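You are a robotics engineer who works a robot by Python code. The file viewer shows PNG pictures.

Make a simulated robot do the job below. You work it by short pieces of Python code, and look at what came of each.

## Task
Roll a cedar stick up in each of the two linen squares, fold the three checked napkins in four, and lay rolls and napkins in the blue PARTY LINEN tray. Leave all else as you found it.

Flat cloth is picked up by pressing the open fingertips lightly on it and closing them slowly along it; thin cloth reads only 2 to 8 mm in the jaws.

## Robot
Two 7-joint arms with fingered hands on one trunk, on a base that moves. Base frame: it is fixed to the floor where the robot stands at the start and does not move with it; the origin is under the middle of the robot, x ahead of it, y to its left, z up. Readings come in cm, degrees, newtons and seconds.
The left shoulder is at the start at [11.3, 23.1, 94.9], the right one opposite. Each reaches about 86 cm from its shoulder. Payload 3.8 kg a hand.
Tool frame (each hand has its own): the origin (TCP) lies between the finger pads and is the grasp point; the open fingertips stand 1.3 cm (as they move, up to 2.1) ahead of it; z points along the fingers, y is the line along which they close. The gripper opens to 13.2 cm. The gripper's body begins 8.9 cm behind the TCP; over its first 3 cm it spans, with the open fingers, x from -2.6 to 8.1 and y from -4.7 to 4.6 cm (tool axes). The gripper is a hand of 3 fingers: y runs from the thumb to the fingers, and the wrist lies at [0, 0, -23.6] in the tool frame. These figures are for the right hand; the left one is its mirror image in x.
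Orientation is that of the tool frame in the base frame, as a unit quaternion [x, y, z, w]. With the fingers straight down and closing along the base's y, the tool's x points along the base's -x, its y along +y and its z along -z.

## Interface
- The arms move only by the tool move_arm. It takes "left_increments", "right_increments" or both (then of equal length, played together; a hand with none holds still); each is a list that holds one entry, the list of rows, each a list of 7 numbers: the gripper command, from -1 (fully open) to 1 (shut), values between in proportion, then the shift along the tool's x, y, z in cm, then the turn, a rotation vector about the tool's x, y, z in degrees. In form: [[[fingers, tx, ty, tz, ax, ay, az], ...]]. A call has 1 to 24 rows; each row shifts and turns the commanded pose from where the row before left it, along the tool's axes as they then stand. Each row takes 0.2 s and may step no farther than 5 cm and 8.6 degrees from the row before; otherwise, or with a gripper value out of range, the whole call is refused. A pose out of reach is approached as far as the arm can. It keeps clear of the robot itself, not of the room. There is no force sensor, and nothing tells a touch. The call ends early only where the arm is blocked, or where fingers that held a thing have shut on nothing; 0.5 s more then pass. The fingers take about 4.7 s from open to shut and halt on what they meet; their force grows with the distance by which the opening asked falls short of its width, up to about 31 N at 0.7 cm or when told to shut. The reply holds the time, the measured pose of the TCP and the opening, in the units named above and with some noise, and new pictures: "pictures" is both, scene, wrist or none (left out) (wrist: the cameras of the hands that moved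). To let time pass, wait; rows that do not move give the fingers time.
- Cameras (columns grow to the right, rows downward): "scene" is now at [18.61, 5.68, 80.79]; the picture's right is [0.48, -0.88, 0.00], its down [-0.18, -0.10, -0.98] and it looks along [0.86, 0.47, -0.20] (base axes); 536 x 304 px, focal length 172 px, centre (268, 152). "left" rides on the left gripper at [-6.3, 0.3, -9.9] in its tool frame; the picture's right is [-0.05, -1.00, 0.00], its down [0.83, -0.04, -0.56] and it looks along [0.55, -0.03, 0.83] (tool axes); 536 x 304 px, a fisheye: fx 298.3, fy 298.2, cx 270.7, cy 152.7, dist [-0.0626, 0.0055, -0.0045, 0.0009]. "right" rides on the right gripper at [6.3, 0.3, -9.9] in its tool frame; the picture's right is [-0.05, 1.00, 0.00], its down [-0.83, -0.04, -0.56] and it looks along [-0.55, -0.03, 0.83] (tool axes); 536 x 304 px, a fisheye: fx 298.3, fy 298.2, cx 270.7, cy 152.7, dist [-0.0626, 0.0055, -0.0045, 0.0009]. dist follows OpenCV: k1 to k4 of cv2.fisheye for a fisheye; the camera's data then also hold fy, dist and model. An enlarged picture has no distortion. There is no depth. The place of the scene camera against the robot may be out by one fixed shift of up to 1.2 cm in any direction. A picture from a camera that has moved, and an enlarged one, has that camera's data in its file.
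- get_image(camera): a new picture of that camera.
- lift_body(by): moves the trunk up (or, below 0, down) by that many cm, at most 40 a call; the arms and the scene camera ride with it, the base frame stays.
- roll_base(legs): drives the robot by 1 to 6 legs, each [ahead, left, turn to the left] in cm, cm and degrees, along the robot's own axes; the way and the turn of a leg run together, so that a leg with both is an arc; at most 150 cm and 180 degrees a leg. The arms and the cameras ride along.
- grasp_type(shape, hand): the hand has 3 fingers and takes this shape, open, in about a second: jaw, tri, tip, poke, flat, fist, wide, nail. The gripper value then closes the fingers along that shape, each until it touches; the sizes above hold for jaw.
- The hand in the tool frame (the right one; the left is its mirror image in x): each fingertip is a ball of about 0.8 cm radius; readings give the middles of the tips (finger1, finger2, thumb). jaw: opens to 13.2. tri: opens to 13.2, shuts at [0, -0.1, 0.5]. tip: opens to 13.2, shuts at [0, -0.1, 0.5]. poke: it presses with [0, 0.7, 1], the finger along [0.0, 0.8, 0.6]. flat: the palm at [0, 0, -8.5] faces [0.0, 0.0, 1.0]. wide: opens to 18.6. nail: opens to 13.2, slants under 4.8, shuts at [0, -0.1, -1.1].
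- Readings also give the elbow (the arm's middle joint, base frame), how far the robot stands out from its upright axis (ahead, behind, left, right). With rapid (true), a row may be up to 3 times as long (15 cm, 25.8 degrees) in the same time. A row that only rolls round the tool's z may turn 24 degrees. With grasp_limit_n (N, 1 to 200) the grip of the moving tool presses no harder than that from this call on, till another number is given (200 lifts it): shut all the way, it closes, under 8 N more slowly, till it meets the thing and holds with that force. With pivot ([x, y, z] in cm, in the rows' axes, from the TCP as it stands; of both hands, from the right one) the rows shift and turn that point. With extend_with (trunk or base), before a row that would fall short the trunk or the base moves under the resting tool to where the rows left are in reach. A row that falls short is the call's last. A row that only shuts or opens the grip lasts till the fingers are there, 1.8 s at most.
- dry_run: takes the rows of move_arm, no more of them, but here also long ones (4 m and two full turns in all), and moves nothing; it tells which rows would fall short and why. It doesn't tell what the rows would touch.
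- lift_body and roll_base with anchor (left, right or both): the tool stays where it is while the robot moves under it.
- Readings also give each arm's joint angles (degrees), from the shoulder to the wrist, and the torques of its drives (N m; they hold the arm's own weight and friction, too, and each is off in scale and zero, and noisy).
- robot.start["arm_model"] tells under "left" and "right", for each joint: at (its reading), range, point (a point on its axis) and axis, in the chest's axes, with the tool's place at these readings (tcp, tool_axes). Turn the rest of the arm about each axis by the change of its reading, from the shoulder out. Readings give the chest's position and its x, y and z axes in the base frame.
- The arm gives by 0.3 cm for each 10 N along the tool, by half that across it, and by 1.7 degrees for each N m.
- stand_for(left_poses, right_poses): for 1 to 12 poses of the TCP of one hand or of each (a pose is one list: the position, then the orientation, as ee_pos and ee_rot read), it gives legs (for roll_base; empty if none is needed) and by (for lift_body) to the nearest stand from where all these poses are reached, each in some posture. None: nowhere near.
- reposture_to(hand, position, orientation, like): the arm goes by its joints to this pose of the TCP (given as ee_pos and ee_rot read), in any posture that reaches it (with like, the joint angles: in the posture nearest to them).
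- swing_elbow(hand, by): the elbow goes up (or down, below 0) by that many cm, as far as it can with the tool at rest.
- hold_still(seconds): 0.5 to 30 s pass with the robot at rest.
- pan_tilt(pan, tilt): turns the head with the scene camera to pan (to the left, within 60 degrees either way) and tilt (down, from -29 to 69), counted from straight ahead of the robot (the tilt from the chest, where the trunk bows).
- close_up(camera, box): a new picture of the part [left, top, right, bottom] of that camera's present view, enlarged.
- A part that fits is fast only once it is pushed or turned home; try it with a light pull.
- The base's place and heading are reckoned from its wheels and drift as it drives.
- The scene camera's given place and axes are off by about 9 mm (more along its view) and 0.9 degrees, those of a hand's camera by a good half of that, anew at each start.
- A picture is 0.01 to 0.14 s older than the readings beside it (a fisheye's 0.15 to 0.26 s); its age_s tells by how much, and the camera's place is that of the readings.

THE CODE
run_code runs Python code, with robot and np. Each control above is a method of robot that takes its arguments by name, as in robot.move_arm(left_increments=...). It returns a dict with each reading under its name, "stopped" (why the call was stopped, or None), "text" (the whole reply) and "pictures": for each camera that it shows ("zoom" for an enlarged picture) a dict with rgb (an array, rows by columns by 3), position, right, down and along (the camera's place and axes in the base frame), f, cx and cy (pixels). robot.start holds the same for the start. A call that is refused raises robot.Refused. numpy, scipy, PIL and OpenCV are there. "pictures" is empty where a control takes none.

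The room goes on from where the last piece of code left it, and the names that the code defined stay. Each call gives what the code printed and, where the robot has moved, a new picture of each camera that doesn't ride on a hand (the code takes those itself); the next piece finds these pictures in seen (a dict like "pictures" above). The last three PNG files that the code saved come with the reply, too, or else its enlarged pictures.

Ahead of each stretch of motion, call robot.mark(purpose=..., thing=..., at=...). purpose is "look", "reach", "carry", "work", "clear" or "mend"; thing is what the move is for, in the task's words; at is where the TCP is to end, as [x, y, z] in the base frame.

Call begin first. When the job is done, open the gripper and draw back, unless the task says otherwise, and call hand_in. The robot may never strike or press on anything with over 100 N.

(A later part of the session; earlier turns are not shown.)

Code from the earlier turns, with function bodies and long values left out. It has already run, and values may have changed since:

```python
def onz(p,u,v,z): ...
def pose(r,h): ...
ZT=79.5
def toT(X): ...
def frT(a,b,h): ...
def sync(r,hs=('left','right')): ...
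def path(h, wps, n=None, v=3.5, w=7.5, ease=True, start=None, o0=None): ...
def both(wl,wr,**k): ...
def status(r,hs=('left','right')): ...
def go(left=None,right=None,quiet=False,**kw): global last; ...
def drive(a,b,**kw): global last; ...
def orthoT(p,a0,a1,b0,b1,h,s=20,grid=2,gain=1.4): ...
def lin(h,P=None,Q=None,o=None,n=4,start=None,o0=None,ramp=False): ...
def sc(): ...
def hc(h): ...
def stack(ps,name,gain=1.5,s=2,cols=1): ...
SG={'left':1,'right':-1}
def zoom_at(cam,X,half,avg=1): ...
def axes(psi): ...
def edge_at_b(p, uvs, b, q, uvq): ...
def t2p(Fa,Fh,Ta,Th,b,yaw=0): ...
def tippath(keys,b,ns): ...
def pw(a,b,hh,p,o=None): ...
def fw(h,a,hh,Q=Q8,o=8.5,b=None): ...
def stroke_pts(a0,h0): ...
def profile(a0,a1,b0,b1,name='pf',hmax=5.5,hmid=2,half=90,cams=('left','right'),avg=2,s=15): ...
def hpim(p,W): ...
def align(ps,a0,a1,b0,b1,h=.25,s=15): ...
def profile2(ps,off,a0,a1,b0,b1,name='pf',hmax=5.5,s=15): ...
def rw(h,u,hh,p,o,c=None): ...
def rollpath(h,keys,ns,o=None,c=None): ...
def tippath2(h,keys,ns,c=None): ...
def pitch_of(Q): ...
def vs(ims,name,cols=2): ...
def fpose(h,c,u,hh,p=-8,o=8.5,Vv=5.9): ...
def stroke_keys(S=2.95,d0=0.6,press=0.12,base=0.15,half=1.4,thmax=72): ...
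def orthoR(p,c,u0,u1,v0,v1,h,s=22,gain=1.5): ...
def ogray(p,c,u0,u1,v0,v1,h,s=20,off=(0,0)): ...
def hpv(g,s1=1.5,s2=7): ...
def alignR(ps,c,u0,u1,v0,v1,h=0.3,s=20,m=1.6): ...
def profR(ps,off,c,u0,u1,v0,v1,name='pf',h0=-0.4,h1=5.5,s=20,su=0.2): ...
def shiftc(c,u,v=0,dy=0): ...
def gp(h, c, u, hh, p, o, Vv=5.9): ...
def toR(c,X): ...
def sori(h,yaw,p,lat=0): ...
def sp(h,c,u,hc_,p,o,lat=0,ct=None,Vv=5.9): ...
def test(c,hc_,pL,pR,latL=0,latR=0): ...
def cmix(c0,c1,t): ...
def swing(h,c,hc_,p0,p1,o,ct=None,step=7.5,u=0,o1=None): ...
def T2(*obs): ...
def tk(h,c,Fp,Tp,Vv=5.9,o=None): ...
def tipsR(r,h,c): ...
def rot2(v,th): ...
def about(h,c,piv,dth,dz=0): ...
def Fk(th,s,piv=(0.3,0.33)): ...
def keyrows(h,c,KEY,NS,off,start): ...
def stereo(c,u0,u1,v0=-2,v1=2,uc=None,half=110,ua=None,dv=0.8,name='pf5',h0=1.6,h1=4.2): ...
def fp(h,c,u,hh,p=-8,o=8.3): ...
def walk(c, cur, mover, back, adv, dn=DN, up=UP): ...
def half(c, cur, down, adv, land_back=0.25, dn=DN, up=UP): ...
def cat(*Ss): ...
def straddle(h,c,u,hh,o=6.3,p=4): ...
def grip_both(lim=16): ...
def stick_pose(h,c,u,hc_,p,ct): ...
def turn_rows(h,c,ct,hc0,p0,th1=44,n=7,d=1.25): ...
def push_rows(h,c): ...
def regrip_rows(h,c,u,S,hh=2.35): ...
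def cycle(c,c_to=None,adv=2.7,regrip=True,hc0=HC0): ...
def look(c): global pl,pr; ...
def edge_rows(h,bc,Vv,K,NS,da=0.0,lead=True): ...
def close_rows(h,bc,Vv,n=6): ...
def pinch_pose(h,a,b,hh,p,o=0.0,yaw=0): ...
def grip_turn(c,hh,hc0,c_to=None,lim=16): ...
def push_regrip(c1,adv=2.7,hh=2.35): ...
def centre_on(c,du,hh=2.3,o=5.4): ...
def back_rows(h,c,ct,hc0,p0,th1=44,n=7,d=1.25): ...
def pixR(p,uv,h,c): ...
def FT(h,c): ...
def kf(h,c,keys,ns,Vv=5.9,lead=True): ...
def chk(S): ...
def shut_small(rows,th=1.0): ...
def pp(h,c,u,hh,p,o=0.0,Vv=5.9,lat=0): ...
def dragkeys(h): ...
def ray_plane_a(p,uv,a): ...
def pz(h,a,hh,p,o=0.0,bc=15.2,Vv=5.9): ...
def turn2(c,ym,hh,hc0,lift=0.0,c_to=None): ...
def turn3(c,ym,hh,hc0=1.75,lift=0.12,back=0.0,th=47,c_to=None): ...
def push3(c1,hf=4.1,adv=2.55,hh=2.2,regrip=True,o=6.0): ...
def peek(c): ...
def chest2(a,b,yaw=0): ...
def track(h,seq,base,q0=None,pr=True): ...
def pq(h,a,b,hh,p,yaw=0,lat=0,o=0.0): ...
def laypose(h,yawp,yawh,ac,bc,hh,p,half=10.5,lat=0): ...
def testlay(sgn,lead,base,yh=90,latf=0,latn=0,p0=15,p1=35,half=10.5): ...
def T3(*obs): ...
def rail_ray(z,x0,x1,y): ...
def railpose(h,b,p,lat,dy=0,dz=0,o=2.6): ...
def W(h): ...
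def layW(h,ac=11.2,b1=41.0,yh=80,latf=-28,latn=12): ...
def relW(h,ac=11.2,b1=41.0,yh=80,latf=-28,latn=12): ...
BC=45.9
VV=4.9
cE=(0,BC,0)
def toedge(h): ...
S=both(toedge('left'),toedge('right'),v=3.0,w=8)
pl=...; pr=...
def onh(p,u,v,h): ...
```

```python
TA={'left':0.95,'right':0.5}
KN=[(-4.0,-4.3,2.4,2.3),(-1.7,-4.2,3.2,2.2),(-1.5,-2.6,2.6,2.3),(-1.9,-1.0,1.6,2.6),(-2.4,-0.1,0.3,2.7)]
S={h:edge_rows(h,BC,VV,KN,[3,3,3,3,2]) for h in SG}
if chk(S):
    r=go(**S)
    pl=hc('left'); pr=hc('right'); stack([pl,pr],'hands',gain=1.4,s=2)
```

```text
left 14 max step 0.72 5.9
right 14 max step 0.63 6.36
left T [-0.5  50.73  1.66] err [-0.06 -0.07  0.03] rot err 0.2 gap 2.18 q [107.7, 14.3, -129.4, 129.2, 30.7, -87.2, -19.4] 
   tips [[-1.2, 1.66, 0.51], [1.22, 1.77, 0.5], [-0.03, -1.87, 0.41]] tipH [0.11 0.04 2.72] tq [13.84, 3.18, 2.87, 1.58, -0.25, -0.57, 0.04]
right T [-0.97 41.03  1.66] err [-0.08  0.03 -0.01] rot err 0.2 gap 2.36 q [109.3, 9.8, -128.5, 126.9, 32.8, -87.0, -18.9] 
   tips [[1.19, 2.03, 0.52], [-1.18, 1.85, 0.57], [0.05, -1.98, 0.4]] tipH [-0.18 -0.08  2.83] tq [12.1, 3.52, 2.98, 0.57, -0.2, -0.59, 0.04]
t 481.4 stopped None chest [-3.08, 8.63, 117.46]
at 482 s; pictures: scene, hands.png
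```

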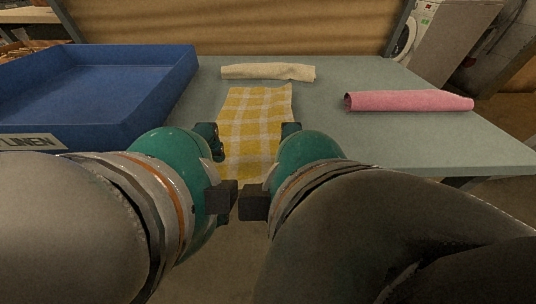

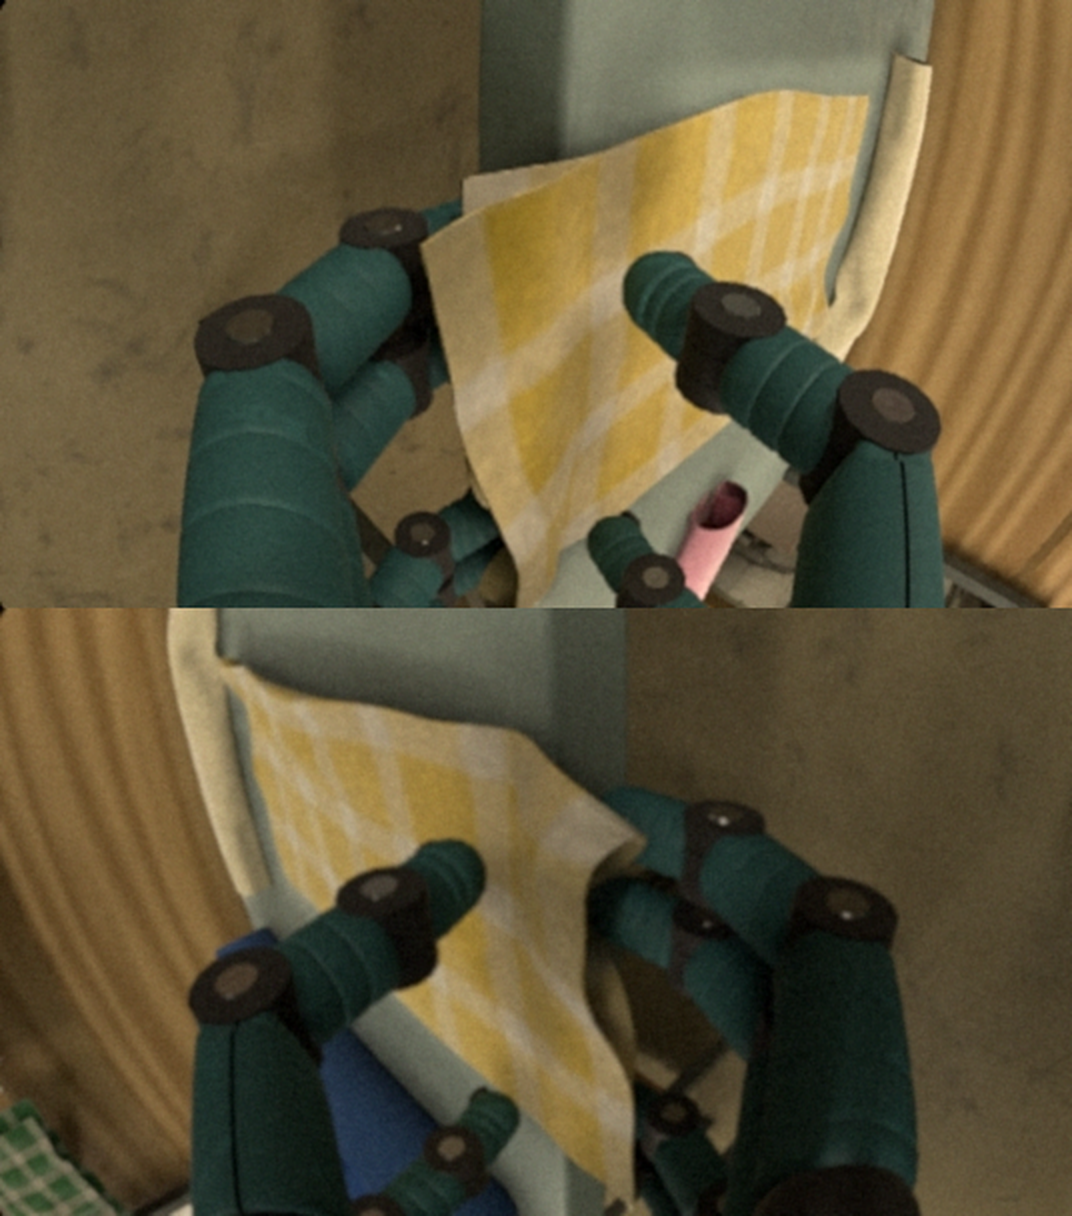

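```python
z1=zoom_at('left',frT(-1.5,42,1),55,5); z2=zoom_at('right',frT(-1.5,43,1),80,5); stack([z1['rgb'],z2['rgb']*1.3],'zr',gain=1.7,s=1.2,cols=2)
```

```text
at 482 s; pictures: zr.png
```

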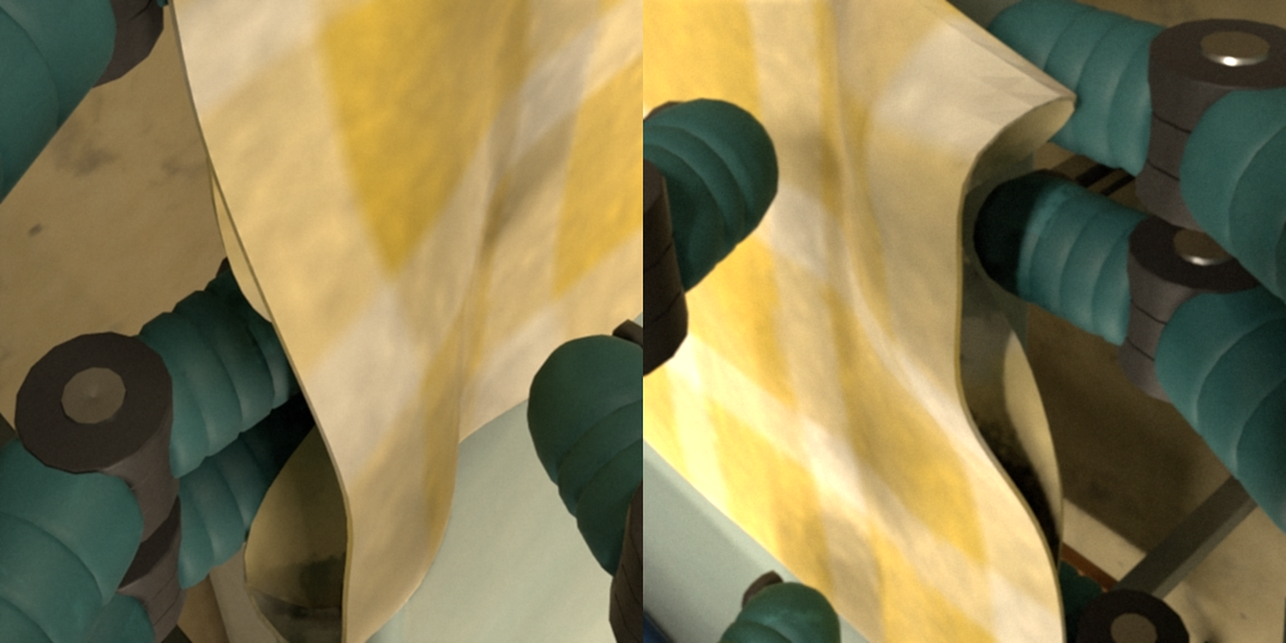

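```python
robot.mark(purpose='carry',thing='yellow checked napkin',at=frT(21,68,30).tolist())
def pn(h,a,hh,p,o=0.0,bc=None): return pinch_pose(h,a,(BC if bc is None else bc)+SG[h]*VV,hh,p,o)
S={h:lin(h,*pn(h,-1.75,1.05,45)[:2],o=0.0,n=3)+[pn(h,-1.75,1.05,45)] for h in SG}
r=go(**S,grasp_limit_n=12)
S=both([pn('left',0.5,7,36)],[pn('right',0.5,7,36)],v=2.0); r=go(**S,quiet=True)
pl=hc('left'); pr=hc('right'); stack([pl,pr],'hands',gain=1.4,s=2)
```

```text
left T [-1.21 50.75  1.43] err [-0.06 -0.05  0.03] rot err 0.3 gap 0.0 q [107.3, 14.0, -129.2, 129.7, 31.0, -87.5, -19.2] 
   tips [[-1.15, 0.74, 0.61], [1.17, 0.63, 0.67], [0.11, -0.96, 0.61]] tipH [0.47 0.51 1.68] tq [13.51, 2.35, 2.69, 1.7, -0.16, -0.58, 0.09]
right T [-1.75 41.07  1.49] err [-0.15  0.07 -0.01] rot err 0.2 gap 0.0 q [109.2, 10.2, -127.8, 127.6, 33.6, -85.9, -19.2] 
   tips [[1.16, 0.56, 0.55], [-1.26, 0.66, 0.73], [0.01, -1.05, 0.59]] tipH [0.7  0.51 1.82] tq [12.11, 3.75, 2.8, 0.68, -0.09, -0.66, 0.03]
t 483.0 stopped None chest [-3.1, 8.63, 117.46]
at 486 s; pictures: scene, hands.png
```

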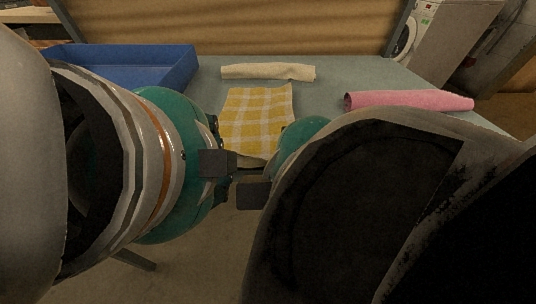

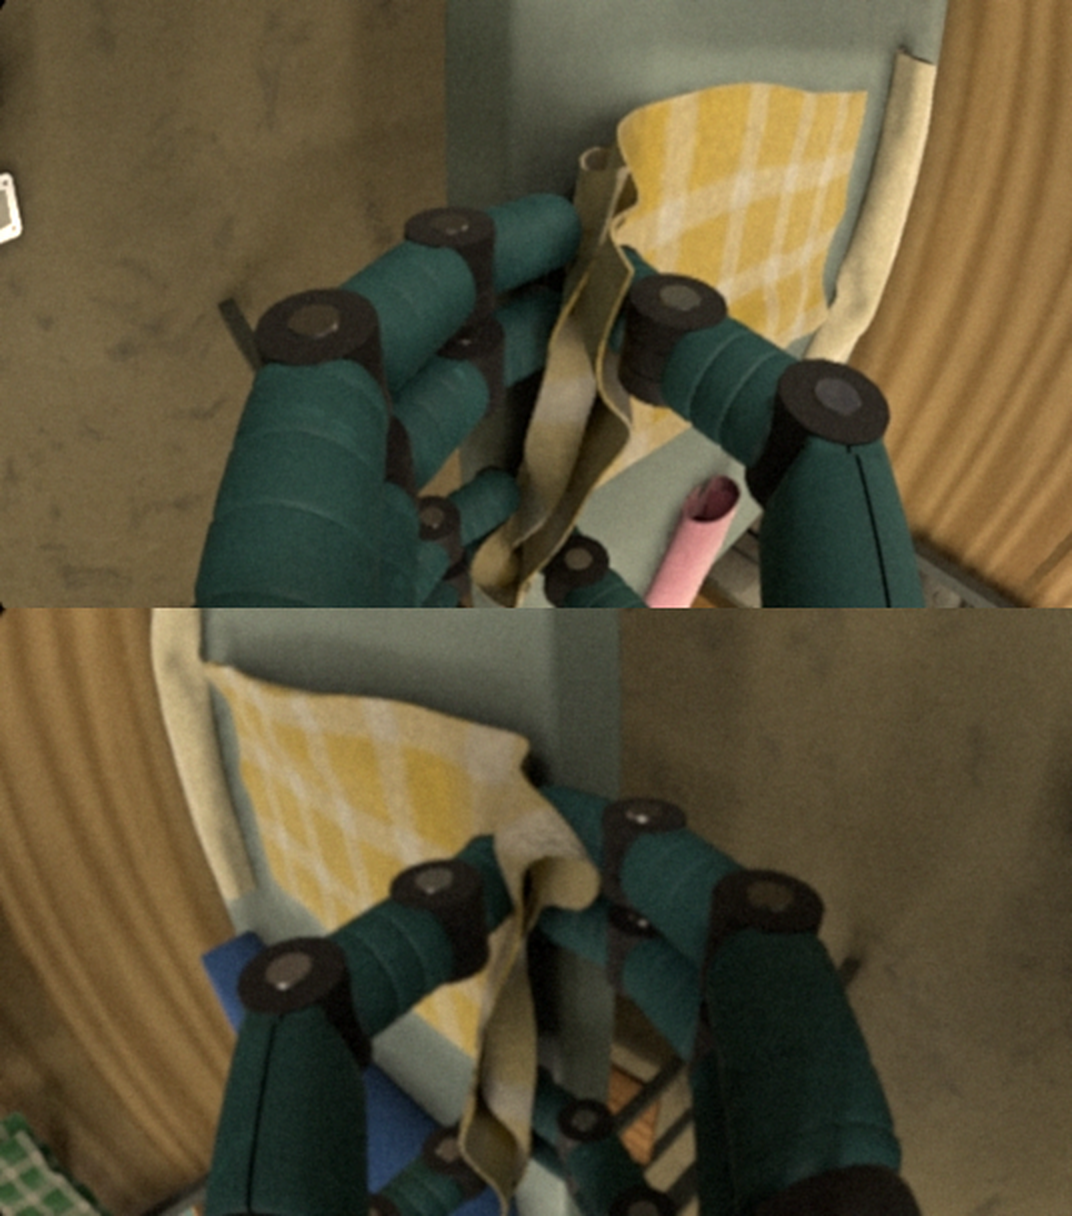

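```python
print(r['text'][:900]); status(r)
```

```text
time_s: 485.8
left_ee_pos: [33.43, 17.69, 82.88]
left_ee_rot: [0.692, -0.626, 0.241, -0.266]
left_finger_gap: 0.0
left_shape: jaw
left_fingertips: [[-1.13, 0.55, 0.62], [1.25, 0.47, 0.72], [-0.01, -0.84, 0.48]]
left_joint angles: [45.6, 30.3, -70.6, 132.0, 0.2, -107.9, -94.6]
left_joint torques: [10.5, 1.08, 4.37, 2.96, -0.94, -0.63, 0.06]
left_elbow: [17.23, 45.4, 94.21]
right_ee_pos: [33.51, 8.06, 81.93]
right_ee_rot: [0.688, -0.622, 0.249, -0.278]
right_finger_gap: 0.0
right_shape: jaw
right_fingertips: [[1.2, 0.34, 0.61], [-1.2, 0.66, 0.73], [-0.04, -0.92, 0.49]]
right_joint angles: [110.9, 12.2, -126.9, 128.6, 34.6, -83.7, -20.7]
right_joint torques: [12.47, 5.02, 2.0, 1.21, 0.41, -0.68, 0.04]
right_elbow: [33.8, -3.99, 121.6]
right hand out of reach, approached as far as the arm can: row 2 (row 2: the arm would meet the robot's body; short by 1.1 cm and 2.0 degrees)
left joints all
left T [-0.48 50.65  3.24] err [-1.64 -0.15 -4.16] rot err 6.1 gap 0.0 q [45.6, 30.3, -70.6, 132.0, 0.2, -107.9, -94.6] 
   tips [[-1.13, 0.55, 0.62], [1.25, 0.47, 0.72], [-0.01, -0.84, 0.48]] tipH [2.41 2.39 3.45] tq [10.5, 1.08, 4.37, 2.96, -0.94, -0.63, 0.06]
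right T [-1.36 41.06  2.29] err [-2.07  0.06 -5.21] rot err 7.8 gap 0.0 q [110.9, 12.2, -126.9, 128.6, 34.6, -83.7, -20.7] 
   tips [[1.2, 0.34, 0.61], [-1.2, 0.66, 0.73], [-0.04, -0.92, 0.49]] tipH [1.61 1.31 2.57] tq [12.47, 5.02, 2.0, 1.21, 0.41, -0.68, 0.04]
t 485.8 stopped None chest [-3.06, 8.63, 117.44]
at 486 s; pictures: none, as the robot has not moved
```

```python
print(r['text'][700:])
sync(r)
def liftW(h): return [pn(h,0.5,3.5,28),pn(h,5.5,10,14),pn(h,12,20,14),pn(h,14.5,30,18),pn(h,14,36.0,20)]
S=both(liftW('left'),liftW('right'),v=3.0)
print(chk(S))
```

```text
, 0.04]
right_elbow: [33.8, -3.99, 121.6]
right hand out of reach, approached as far as the arm can: row 2 (row 2: the arm would meet the robot's body; short by 1.1 cm and 2.0 degrees)
left joints allow a turn about the tool's z of: [160.0, -150.0]
right joints allow a turn about the tool's z of: [60.0, 0.0]
trunk travel left (down, up): [-47.0, 1.1]
robot x, y, heading: [-2.74, 8.38, 5.0]
stands out: [42.0, 28.0, 41.0, 31.0]
chest position: [-3.06, 8.63, 117.44]
chest axes: [[0.9808, 0.082, -0.1767], [-0.0833, 0.9965, 0.0], [0.1761, 0.0147, 0.9843]]
head pan, tilt: [0.1, 45.0]
left 17 max step 3.21 6.31
right 17 max step 3.07 6.91
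True
at 486 s; pictures: scene
```

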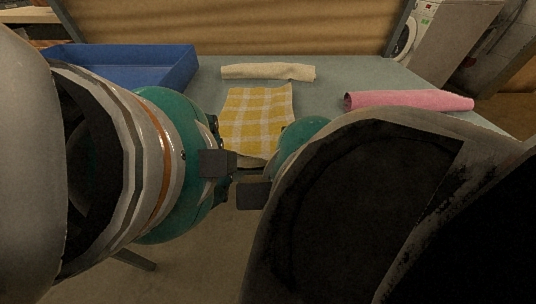

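```python
r=go(**S)
pl=hc('left'); pr=hc('right'); stack([pl,pr],'hands',gain=1.4,s=2)
```

```text
left T [14.71 50.81 36.49] err [-0.07  0.01  0.02] rot err 0.1 gap 0.0 q [108.5, 45.1, -59.1, 91.8, 86.2, -102.0, -109.7] 
   tips [[-1.13, 0.55, 0.62], [1.25, 0.47, 0.72], [-0.01, -0.84, 0.48]] tipH [35.72 35.65 36.33] tq [15.95, 4.54, 5.74, -0.41, -0.63, -0.56, 0.04]
right T [14.25 41.04 36.61] err [-0.08  0.04  0.04] rot err 0.2 gap 0.0 q [141.8, 44.2, -108.1, 89.3, 116.9, -69.6, -116.0] 
   tips [[1.2, 0.34, 0.61], [-1.2, 0.66, 0.73], [-0.02, -1.02, 0.51]] tipH [35.92 35.7  36.48] tq [14.01, 4.62, 3.68, -4.67, -0.54, -0.38, 0.11]
t 489.6 stopped None chest [-3.07, 8.63, 117.45]
at 490 s; pictures: scene, hands.png
```

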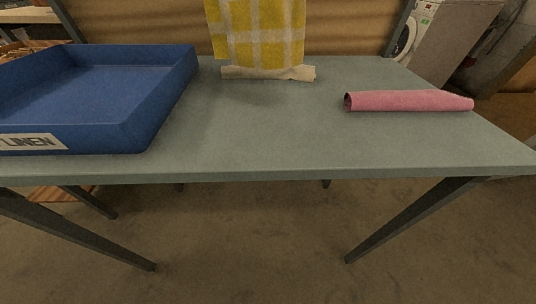

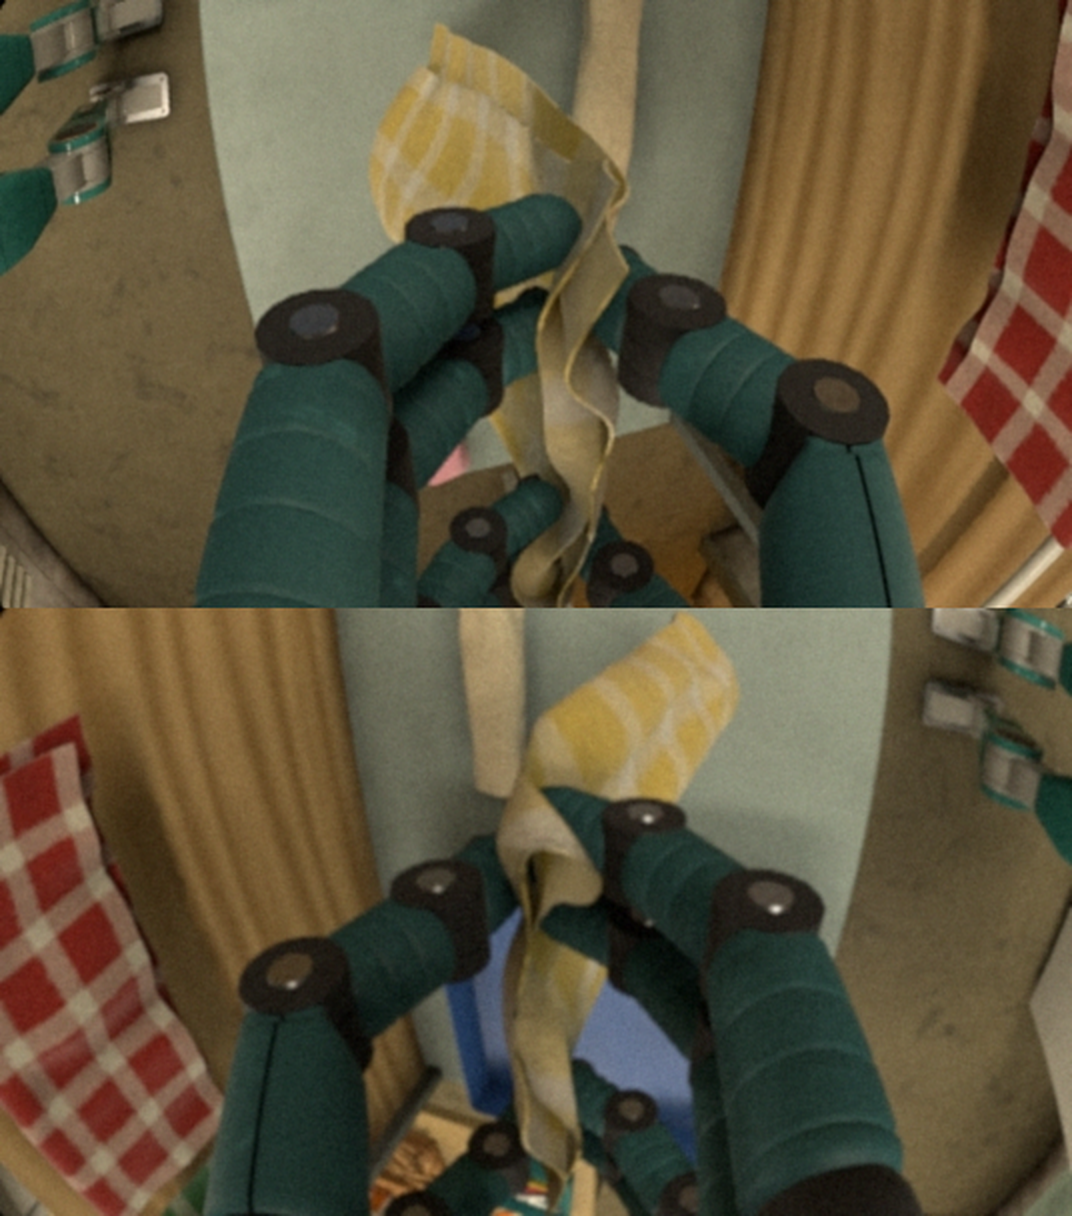

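```python
r=drive(-29.0,73.0)
r=robot.pan_tilt(pan=0,tilt=30); last=r
for h in SG: print(h,toT(pose(r,h)[0]))
p=sc(); stack([p],'s0',gain=1.4,s=2)
pl=hc('left'); pr=hc('right'); stack([pl,pr],'hands',gain=1.4,s=2)
vs([orthoT(p,0,44,58,104,6.3,s=12),orthoT(p,0,44,58,104,0.3,s=12)],'ort',2)
```

```text
base [-28.51  73.75] 5.5 None [56.0, 28.0, 39.0, 35.0]
left [22.97 79.68 36.53]
right [22.66 69.97 36.56]
at 496 s; pictures: scene, s0.png, hands.png, ort.png
```

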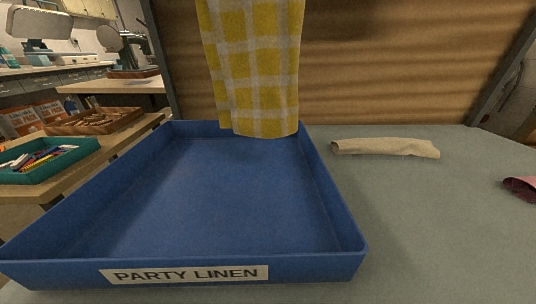

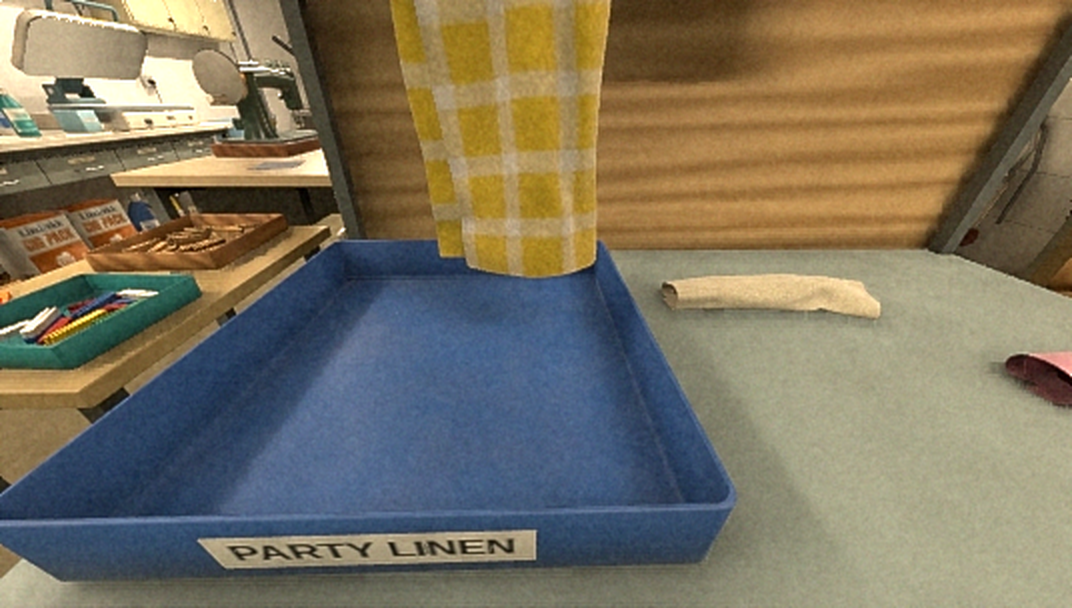

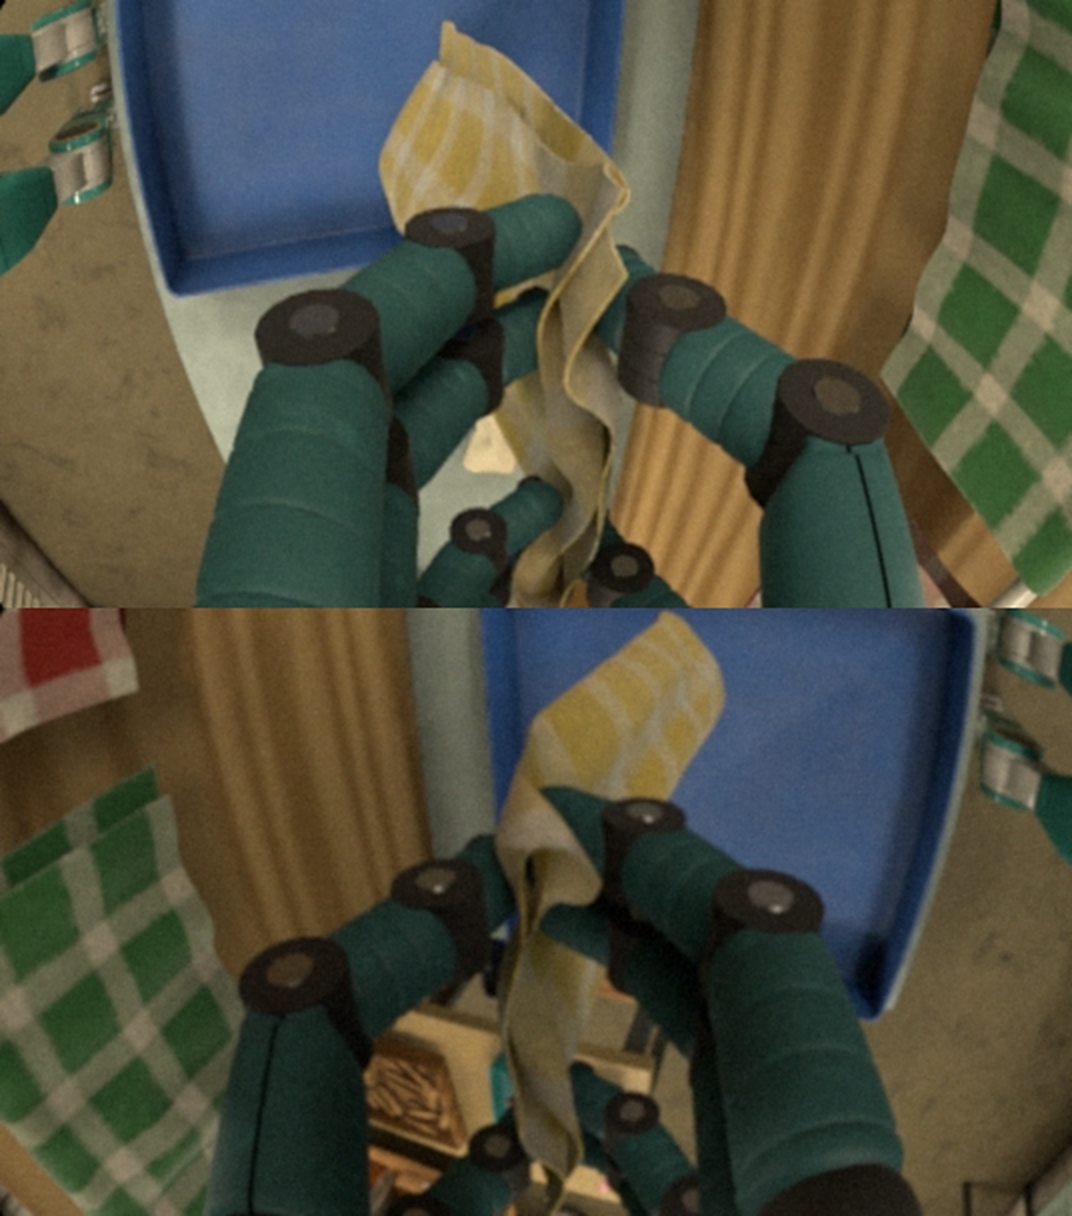

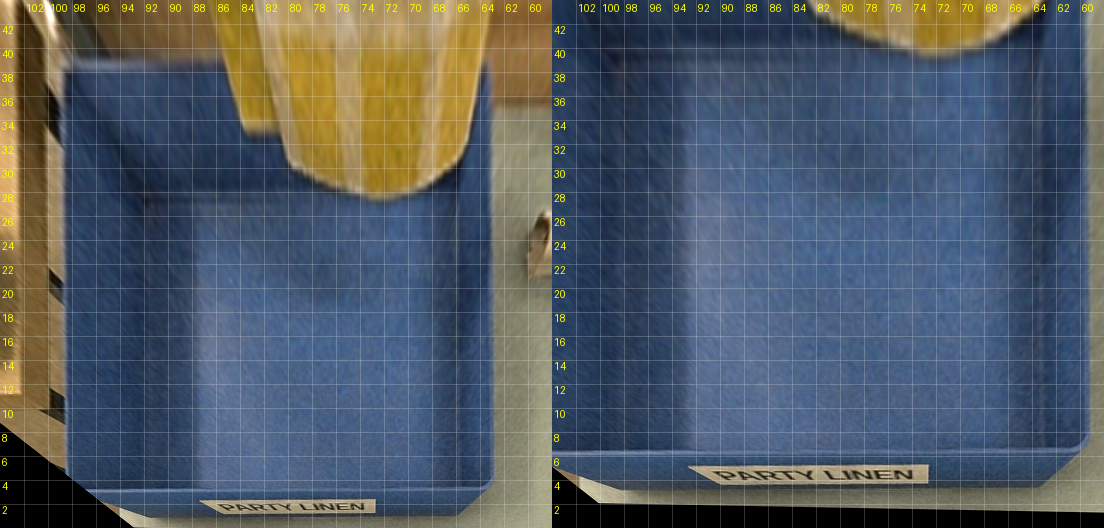

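```python
print('far layer left corner',T3((p,440,256),(pl,447,22)))
print('near layer left corner',T3((p,467,266),(pl,438,62)))
print('right corner',T3((p,597,262),(pr,665,4)))
print('tray corners L',onh(pl,176,293,6.3),'R',onh(pr,878,410,6.3), 'far wall',onh(pl,622,50,6.3),onh(pr,484,50,6.3))
z=zoom_at('scene',frT(23,75,14),60,4); stack([z],'s1',gain=1.7,s=1.5)
```

```text
far layer left corner (array([25.94, 81.6 ,  9.39]), [0.04, 0.04])
near layer left corner (array([25.56, 78.92,  8.52]), [0.12, 0.12])
right corner (array([24.21, 66.56,  9.48]), [0.05, 0.05])
tray corners L [ 4.73 63.71  6.3 ] R [ 2.5  98.39  6.3 ] far wall [39.65 79.11  6.3 ] [38.11 70.72  6.3 ]
at 496 s; pictures: s1.png
```

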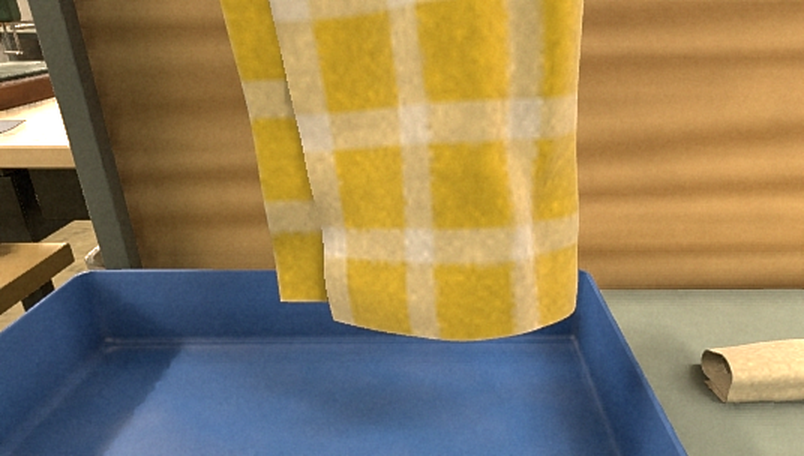

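```python
def pt(h,a,hh,p,bc,o=0.0): return pq(h,a+(0.2 if h=='left' else -0.2),bc+SG[h]*VV,hh+(0.1 if h=='right' else 0),p,0,0,o)
BT=73.4
def dr1(h,bc,z0=0.0): return [pt(h,18.5,30.0+z0,18,bc),pt(h,20.0,26.5+z0,18,bc),pt(h,27.5,20.5+z0,22,bc),pt(h,34.3,14.6+z0,26,bc)]
S=both(dr1('left',BT),dr1('right',BT),v=2.0)
if chk(S):
    robot.mark(purpose='work',thing='yellow checked napkin',at=frT(24,BT-VV,2.5).tolist())
    r=go(**S)
    p=sc(); z=zoom_at('scene',frT(27,74,4),70,4); stack([z],'s1',gain=1.7,s=1.8)
    pl=hc('left'); pr=hc('right'); stack([pl,pr],'hands',gain=1.6,s=2)
    vs([orthoT(q,14,42,60,88,0.6,s=16,gain=1.7) for q in(pl,pr,z)],'ort',3)
```

```text
left 18 max step 1.92 0.82
right 18 max step 1.94 0.82
left T [34.21 78.21 15.12] err [-0.07 -0.09  0.07] rot err 0.2 gap 0.0 q [91.2, 33.7, -70.9, 76.2, 63.1, -77.3, -116.2] 
   tips [[-1.13, 0.55, 0.62], [1.25, 0.47, 0.72], [-0.01, -0.84, 0.48]] tipH [14.33 14.26 15.05] tq [18.88, 4.71, 5.91, 0.66, -0.62, -0.37, 0.06]
right T [33.88 68.47 15.11] err [-0.   -0.03 -0.04] rot err 0.3 gap 0.0 q [119.4, 31.7, -118.5, 77.1, 97.1, -46.0, -110.2] 
   tips [[1.2, 0.34, 0.61], [-1.2, 0.66, 0.73], [-0.1, -0.86, 0.41]] tipH [14.41 14.17 15.12] tq [18.08, 6.43, 3.65, -4.33, -0.35, -0.22, 0.07]
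t 500.4 stopped None chest [2.42, 37.68, 117.46]
at 500 s; pictures: scene, s1.png, hands.png, ort.png
```

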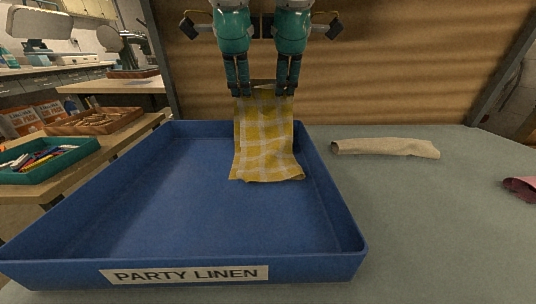

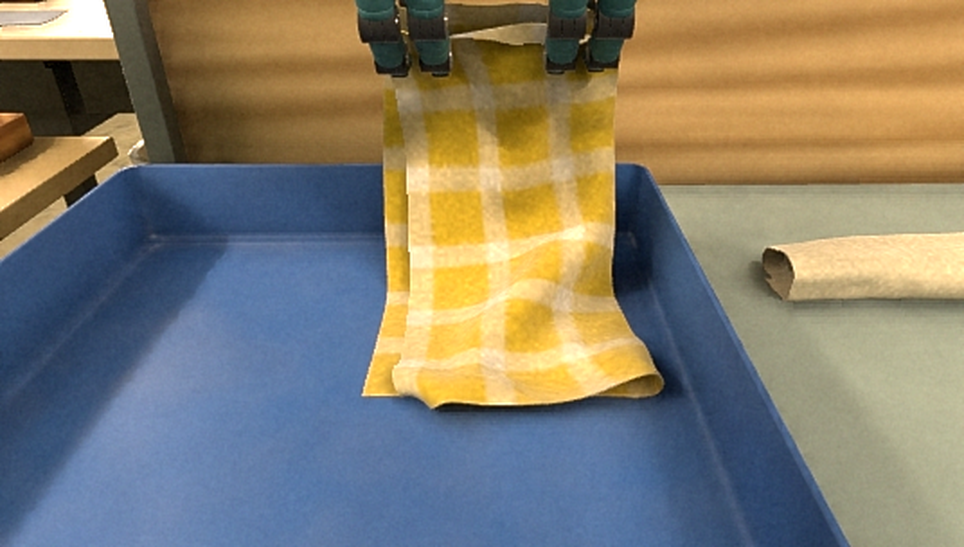

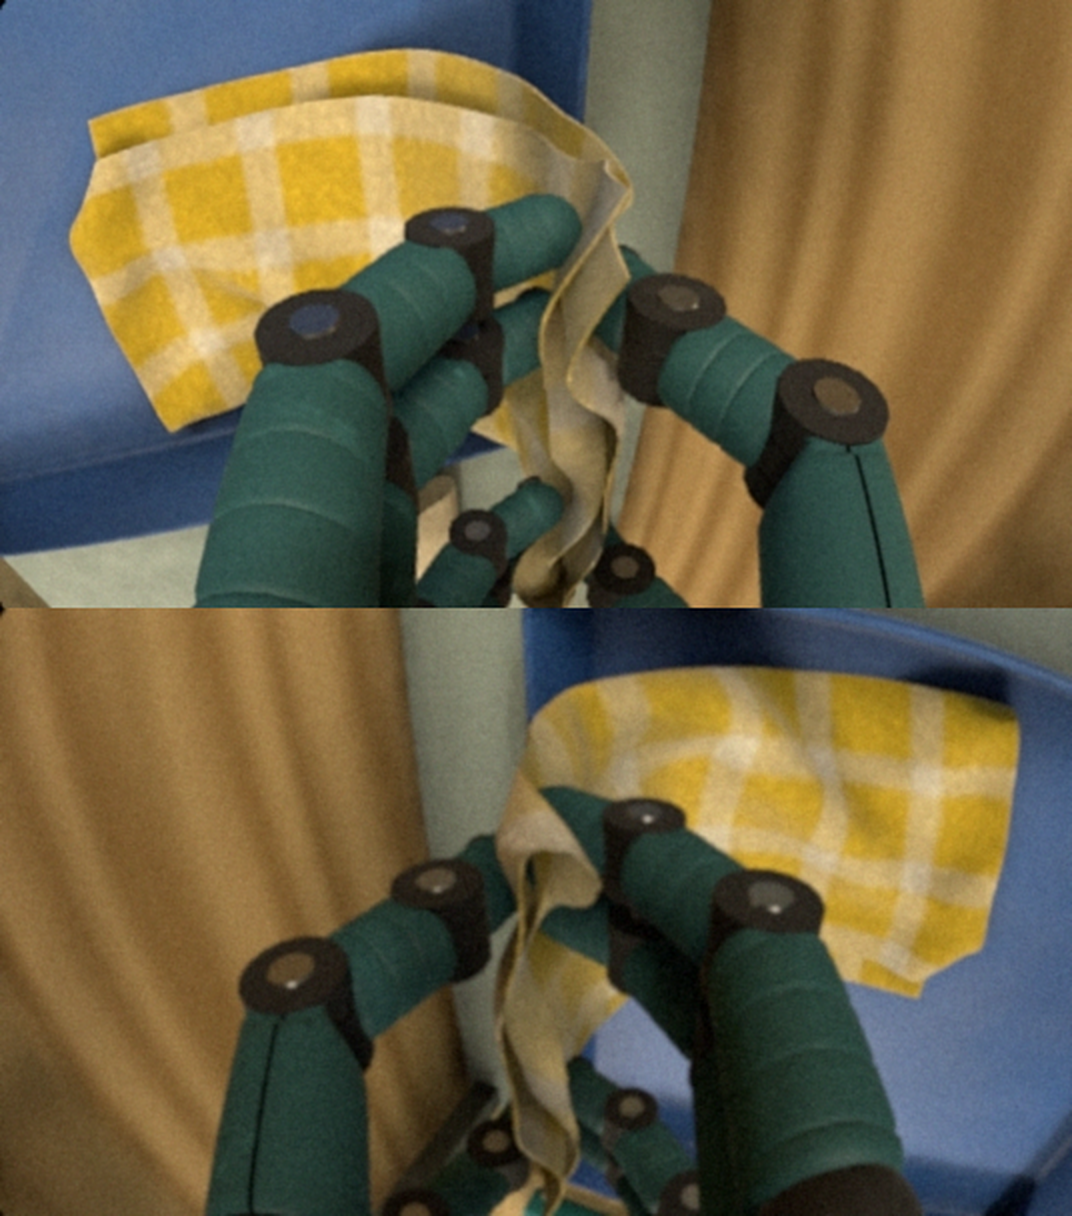

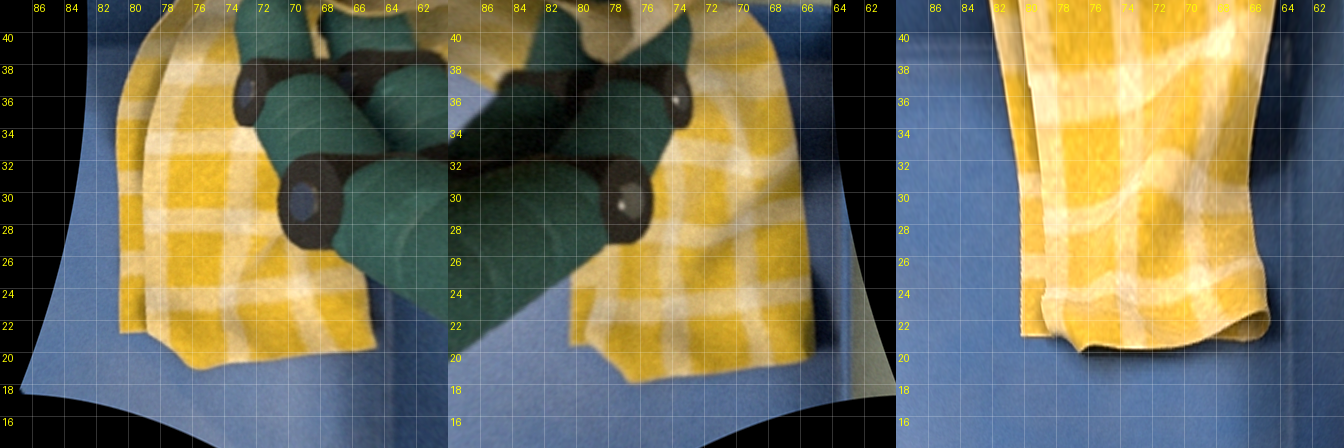

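```python
def dr2(h,bc,a0,z0=0.0): return [pt(h,a0+9.8,12.6+z0,28,bc),pt(h,a0+5.3,9.0+z0,32,bc),pt(h,a0+2.7,5.2+z0,36,bc),pt(h,a0+2.2,3.0+z0,38,bc)]
S=both(dr2('left',BT,20.5),dr2('right',BT,20.5),v=1.8)
if chk(S):
    r=go(**S)
    p=sc(); z=zoom_at('scene',frT(27,74,2),60,4); stack([z],'s1',gain=1.7,s=1.8)
    pl=hc('left'); pr=hc('right'); stack([pl,pr],'hands',gain=1.7,s=2)
```

```text
left 12 max step 1.7 1.44
right 12 max step 1.7 1.44
left T [22.49 78.22  3.51] err [-0.1  -0.08  0.12] rot err 0.3 gap 0.0 q [77.2, 37.3, -83.2, 107.5, 31.3, -79.5, -83.8] 
   tips [[-1.13, 0.55, 0.62], [1.25, 0.47, 0.72], [-0.01, -0.84, 0.48]] tipH [2.68 2.65 3.64] tq [15.75, 3.97, 5.67, 1.31, -0.58, -0.51, 0.05]
right T [22.22 68.47  3.5 ] err [ 0.03 -0.03  0.01] rot err 0.2 gap 0.0 q [113.9, 26.8, -127.0, 107.5, 42.4, -53.3, -47.0] 
   tips [[1.2, 0.34, 0.61], [-1.2, 0.66, 0.73], [-0.1, -0.86, 0.41]] tipH [2.81 2.52 3.71] tq [15.39, 5.89, 2.85, -1.93, 0.01, -0.63, 0.01]
t 503.3 stopped None chest [2.48, 37.68, 117.4]
at 503 s; pictures: scene, s1.png, hands.png
```

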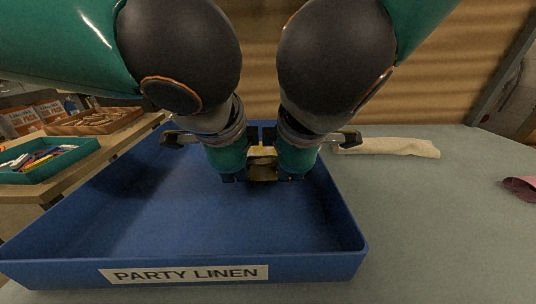

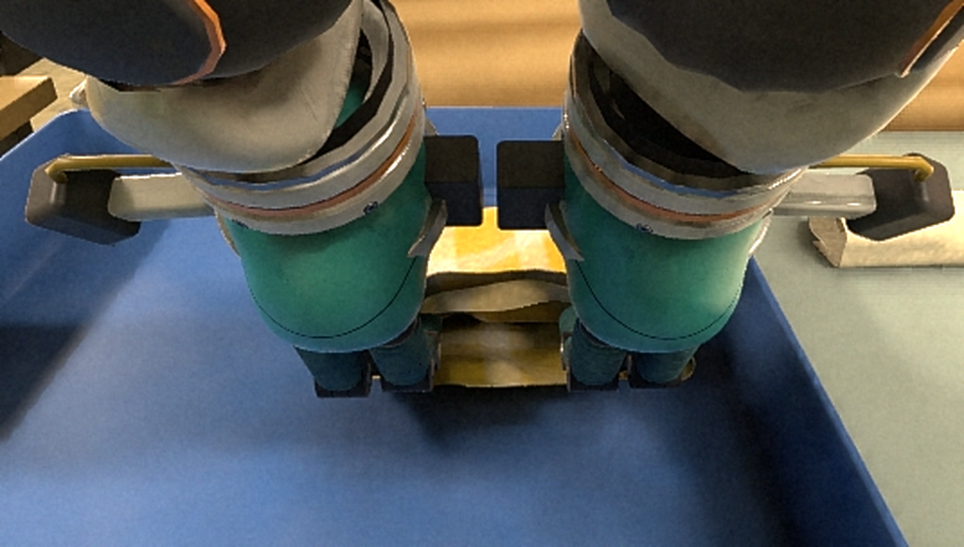

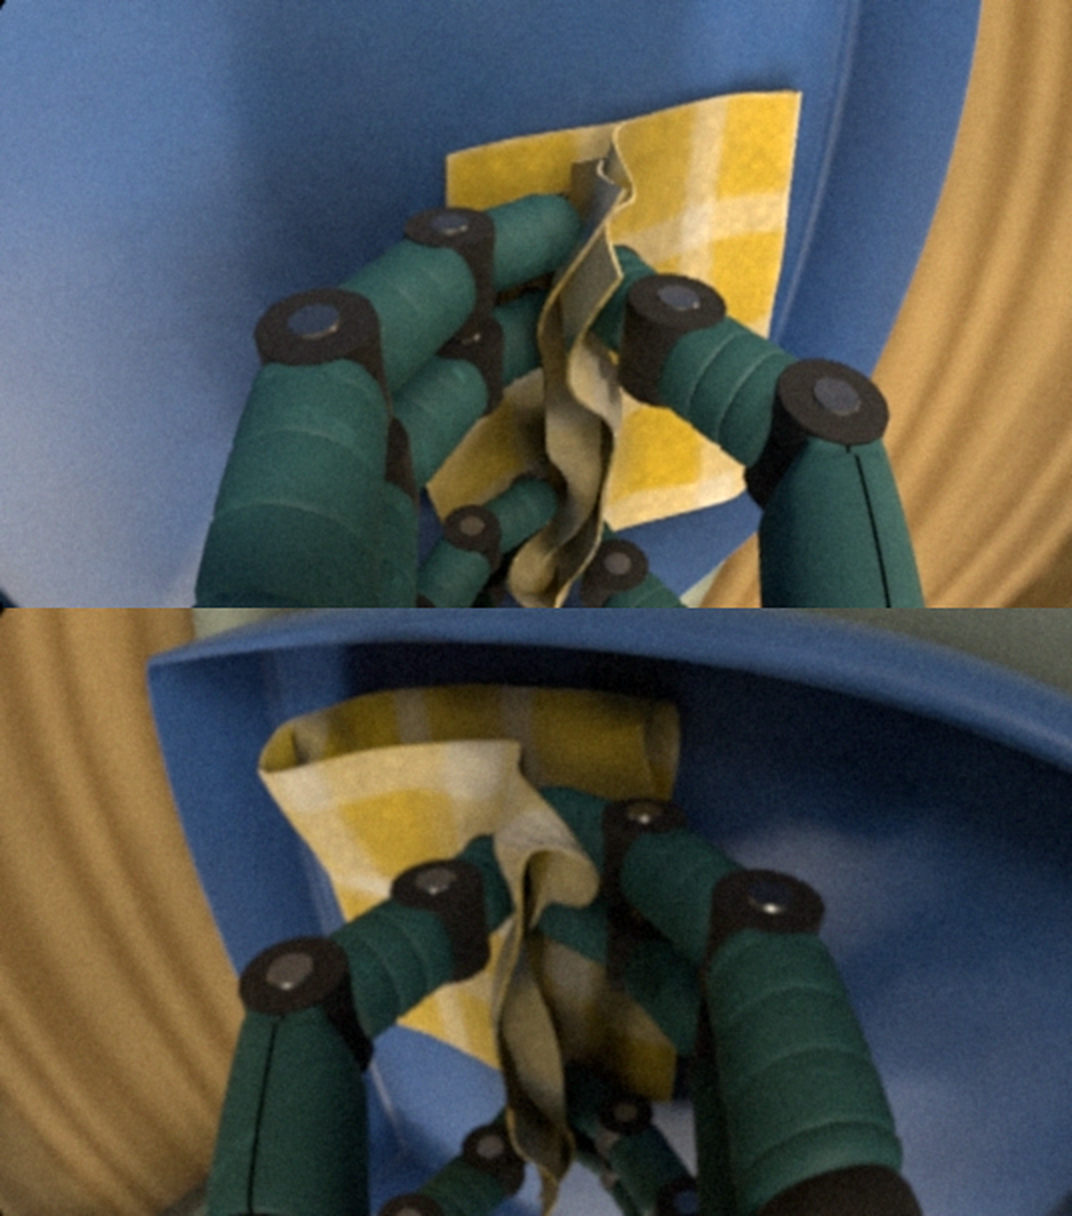

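```python
def rel2(h,bc,a0,z0=0.0):
    w=[pt(h,a0+1.1,3.7+z0,28,bc,3.0),pt(h,a0-2.2,3.9+z0,12,bc,3.0),pt(h,a0-3.0,8+z0,10,bc,3.5),pt(h,a0-1.0,14+z0,14,bc,4.5)]
    return lin(h,w[0][0],w[0][1],3.0,n=5)+path(h,w[1:],n=9,start=w[0][:2],o0=3.0)
S={h:rel2(h,BT,20.5) for h in SG}
if chk(S):
    robot.mark(purpose='clear',thing='yellow checked napkin',at=S['right'][-1][0].tolist())
    r=go(**S,quiet=True)
    z=zoom_at('scene',frT(27,74,2),50,4); stack([z],'s1',gain=1.7,s=1.8)
    pl=hc('left'); pr=hc('right'); stack([pl,pr],'hands',gain=1.7,s=2)
    vs([orthoT(q,14,42,60,88,1.2,s=18,gain=1.7) for q in(pl,pr)],'ort',2)
```

```text
left 14 max step 2.68 5.25
right 14 max step 2.68 5.25
at 506 s; pictures: scene, s1.png, hands.png, ort.png
```

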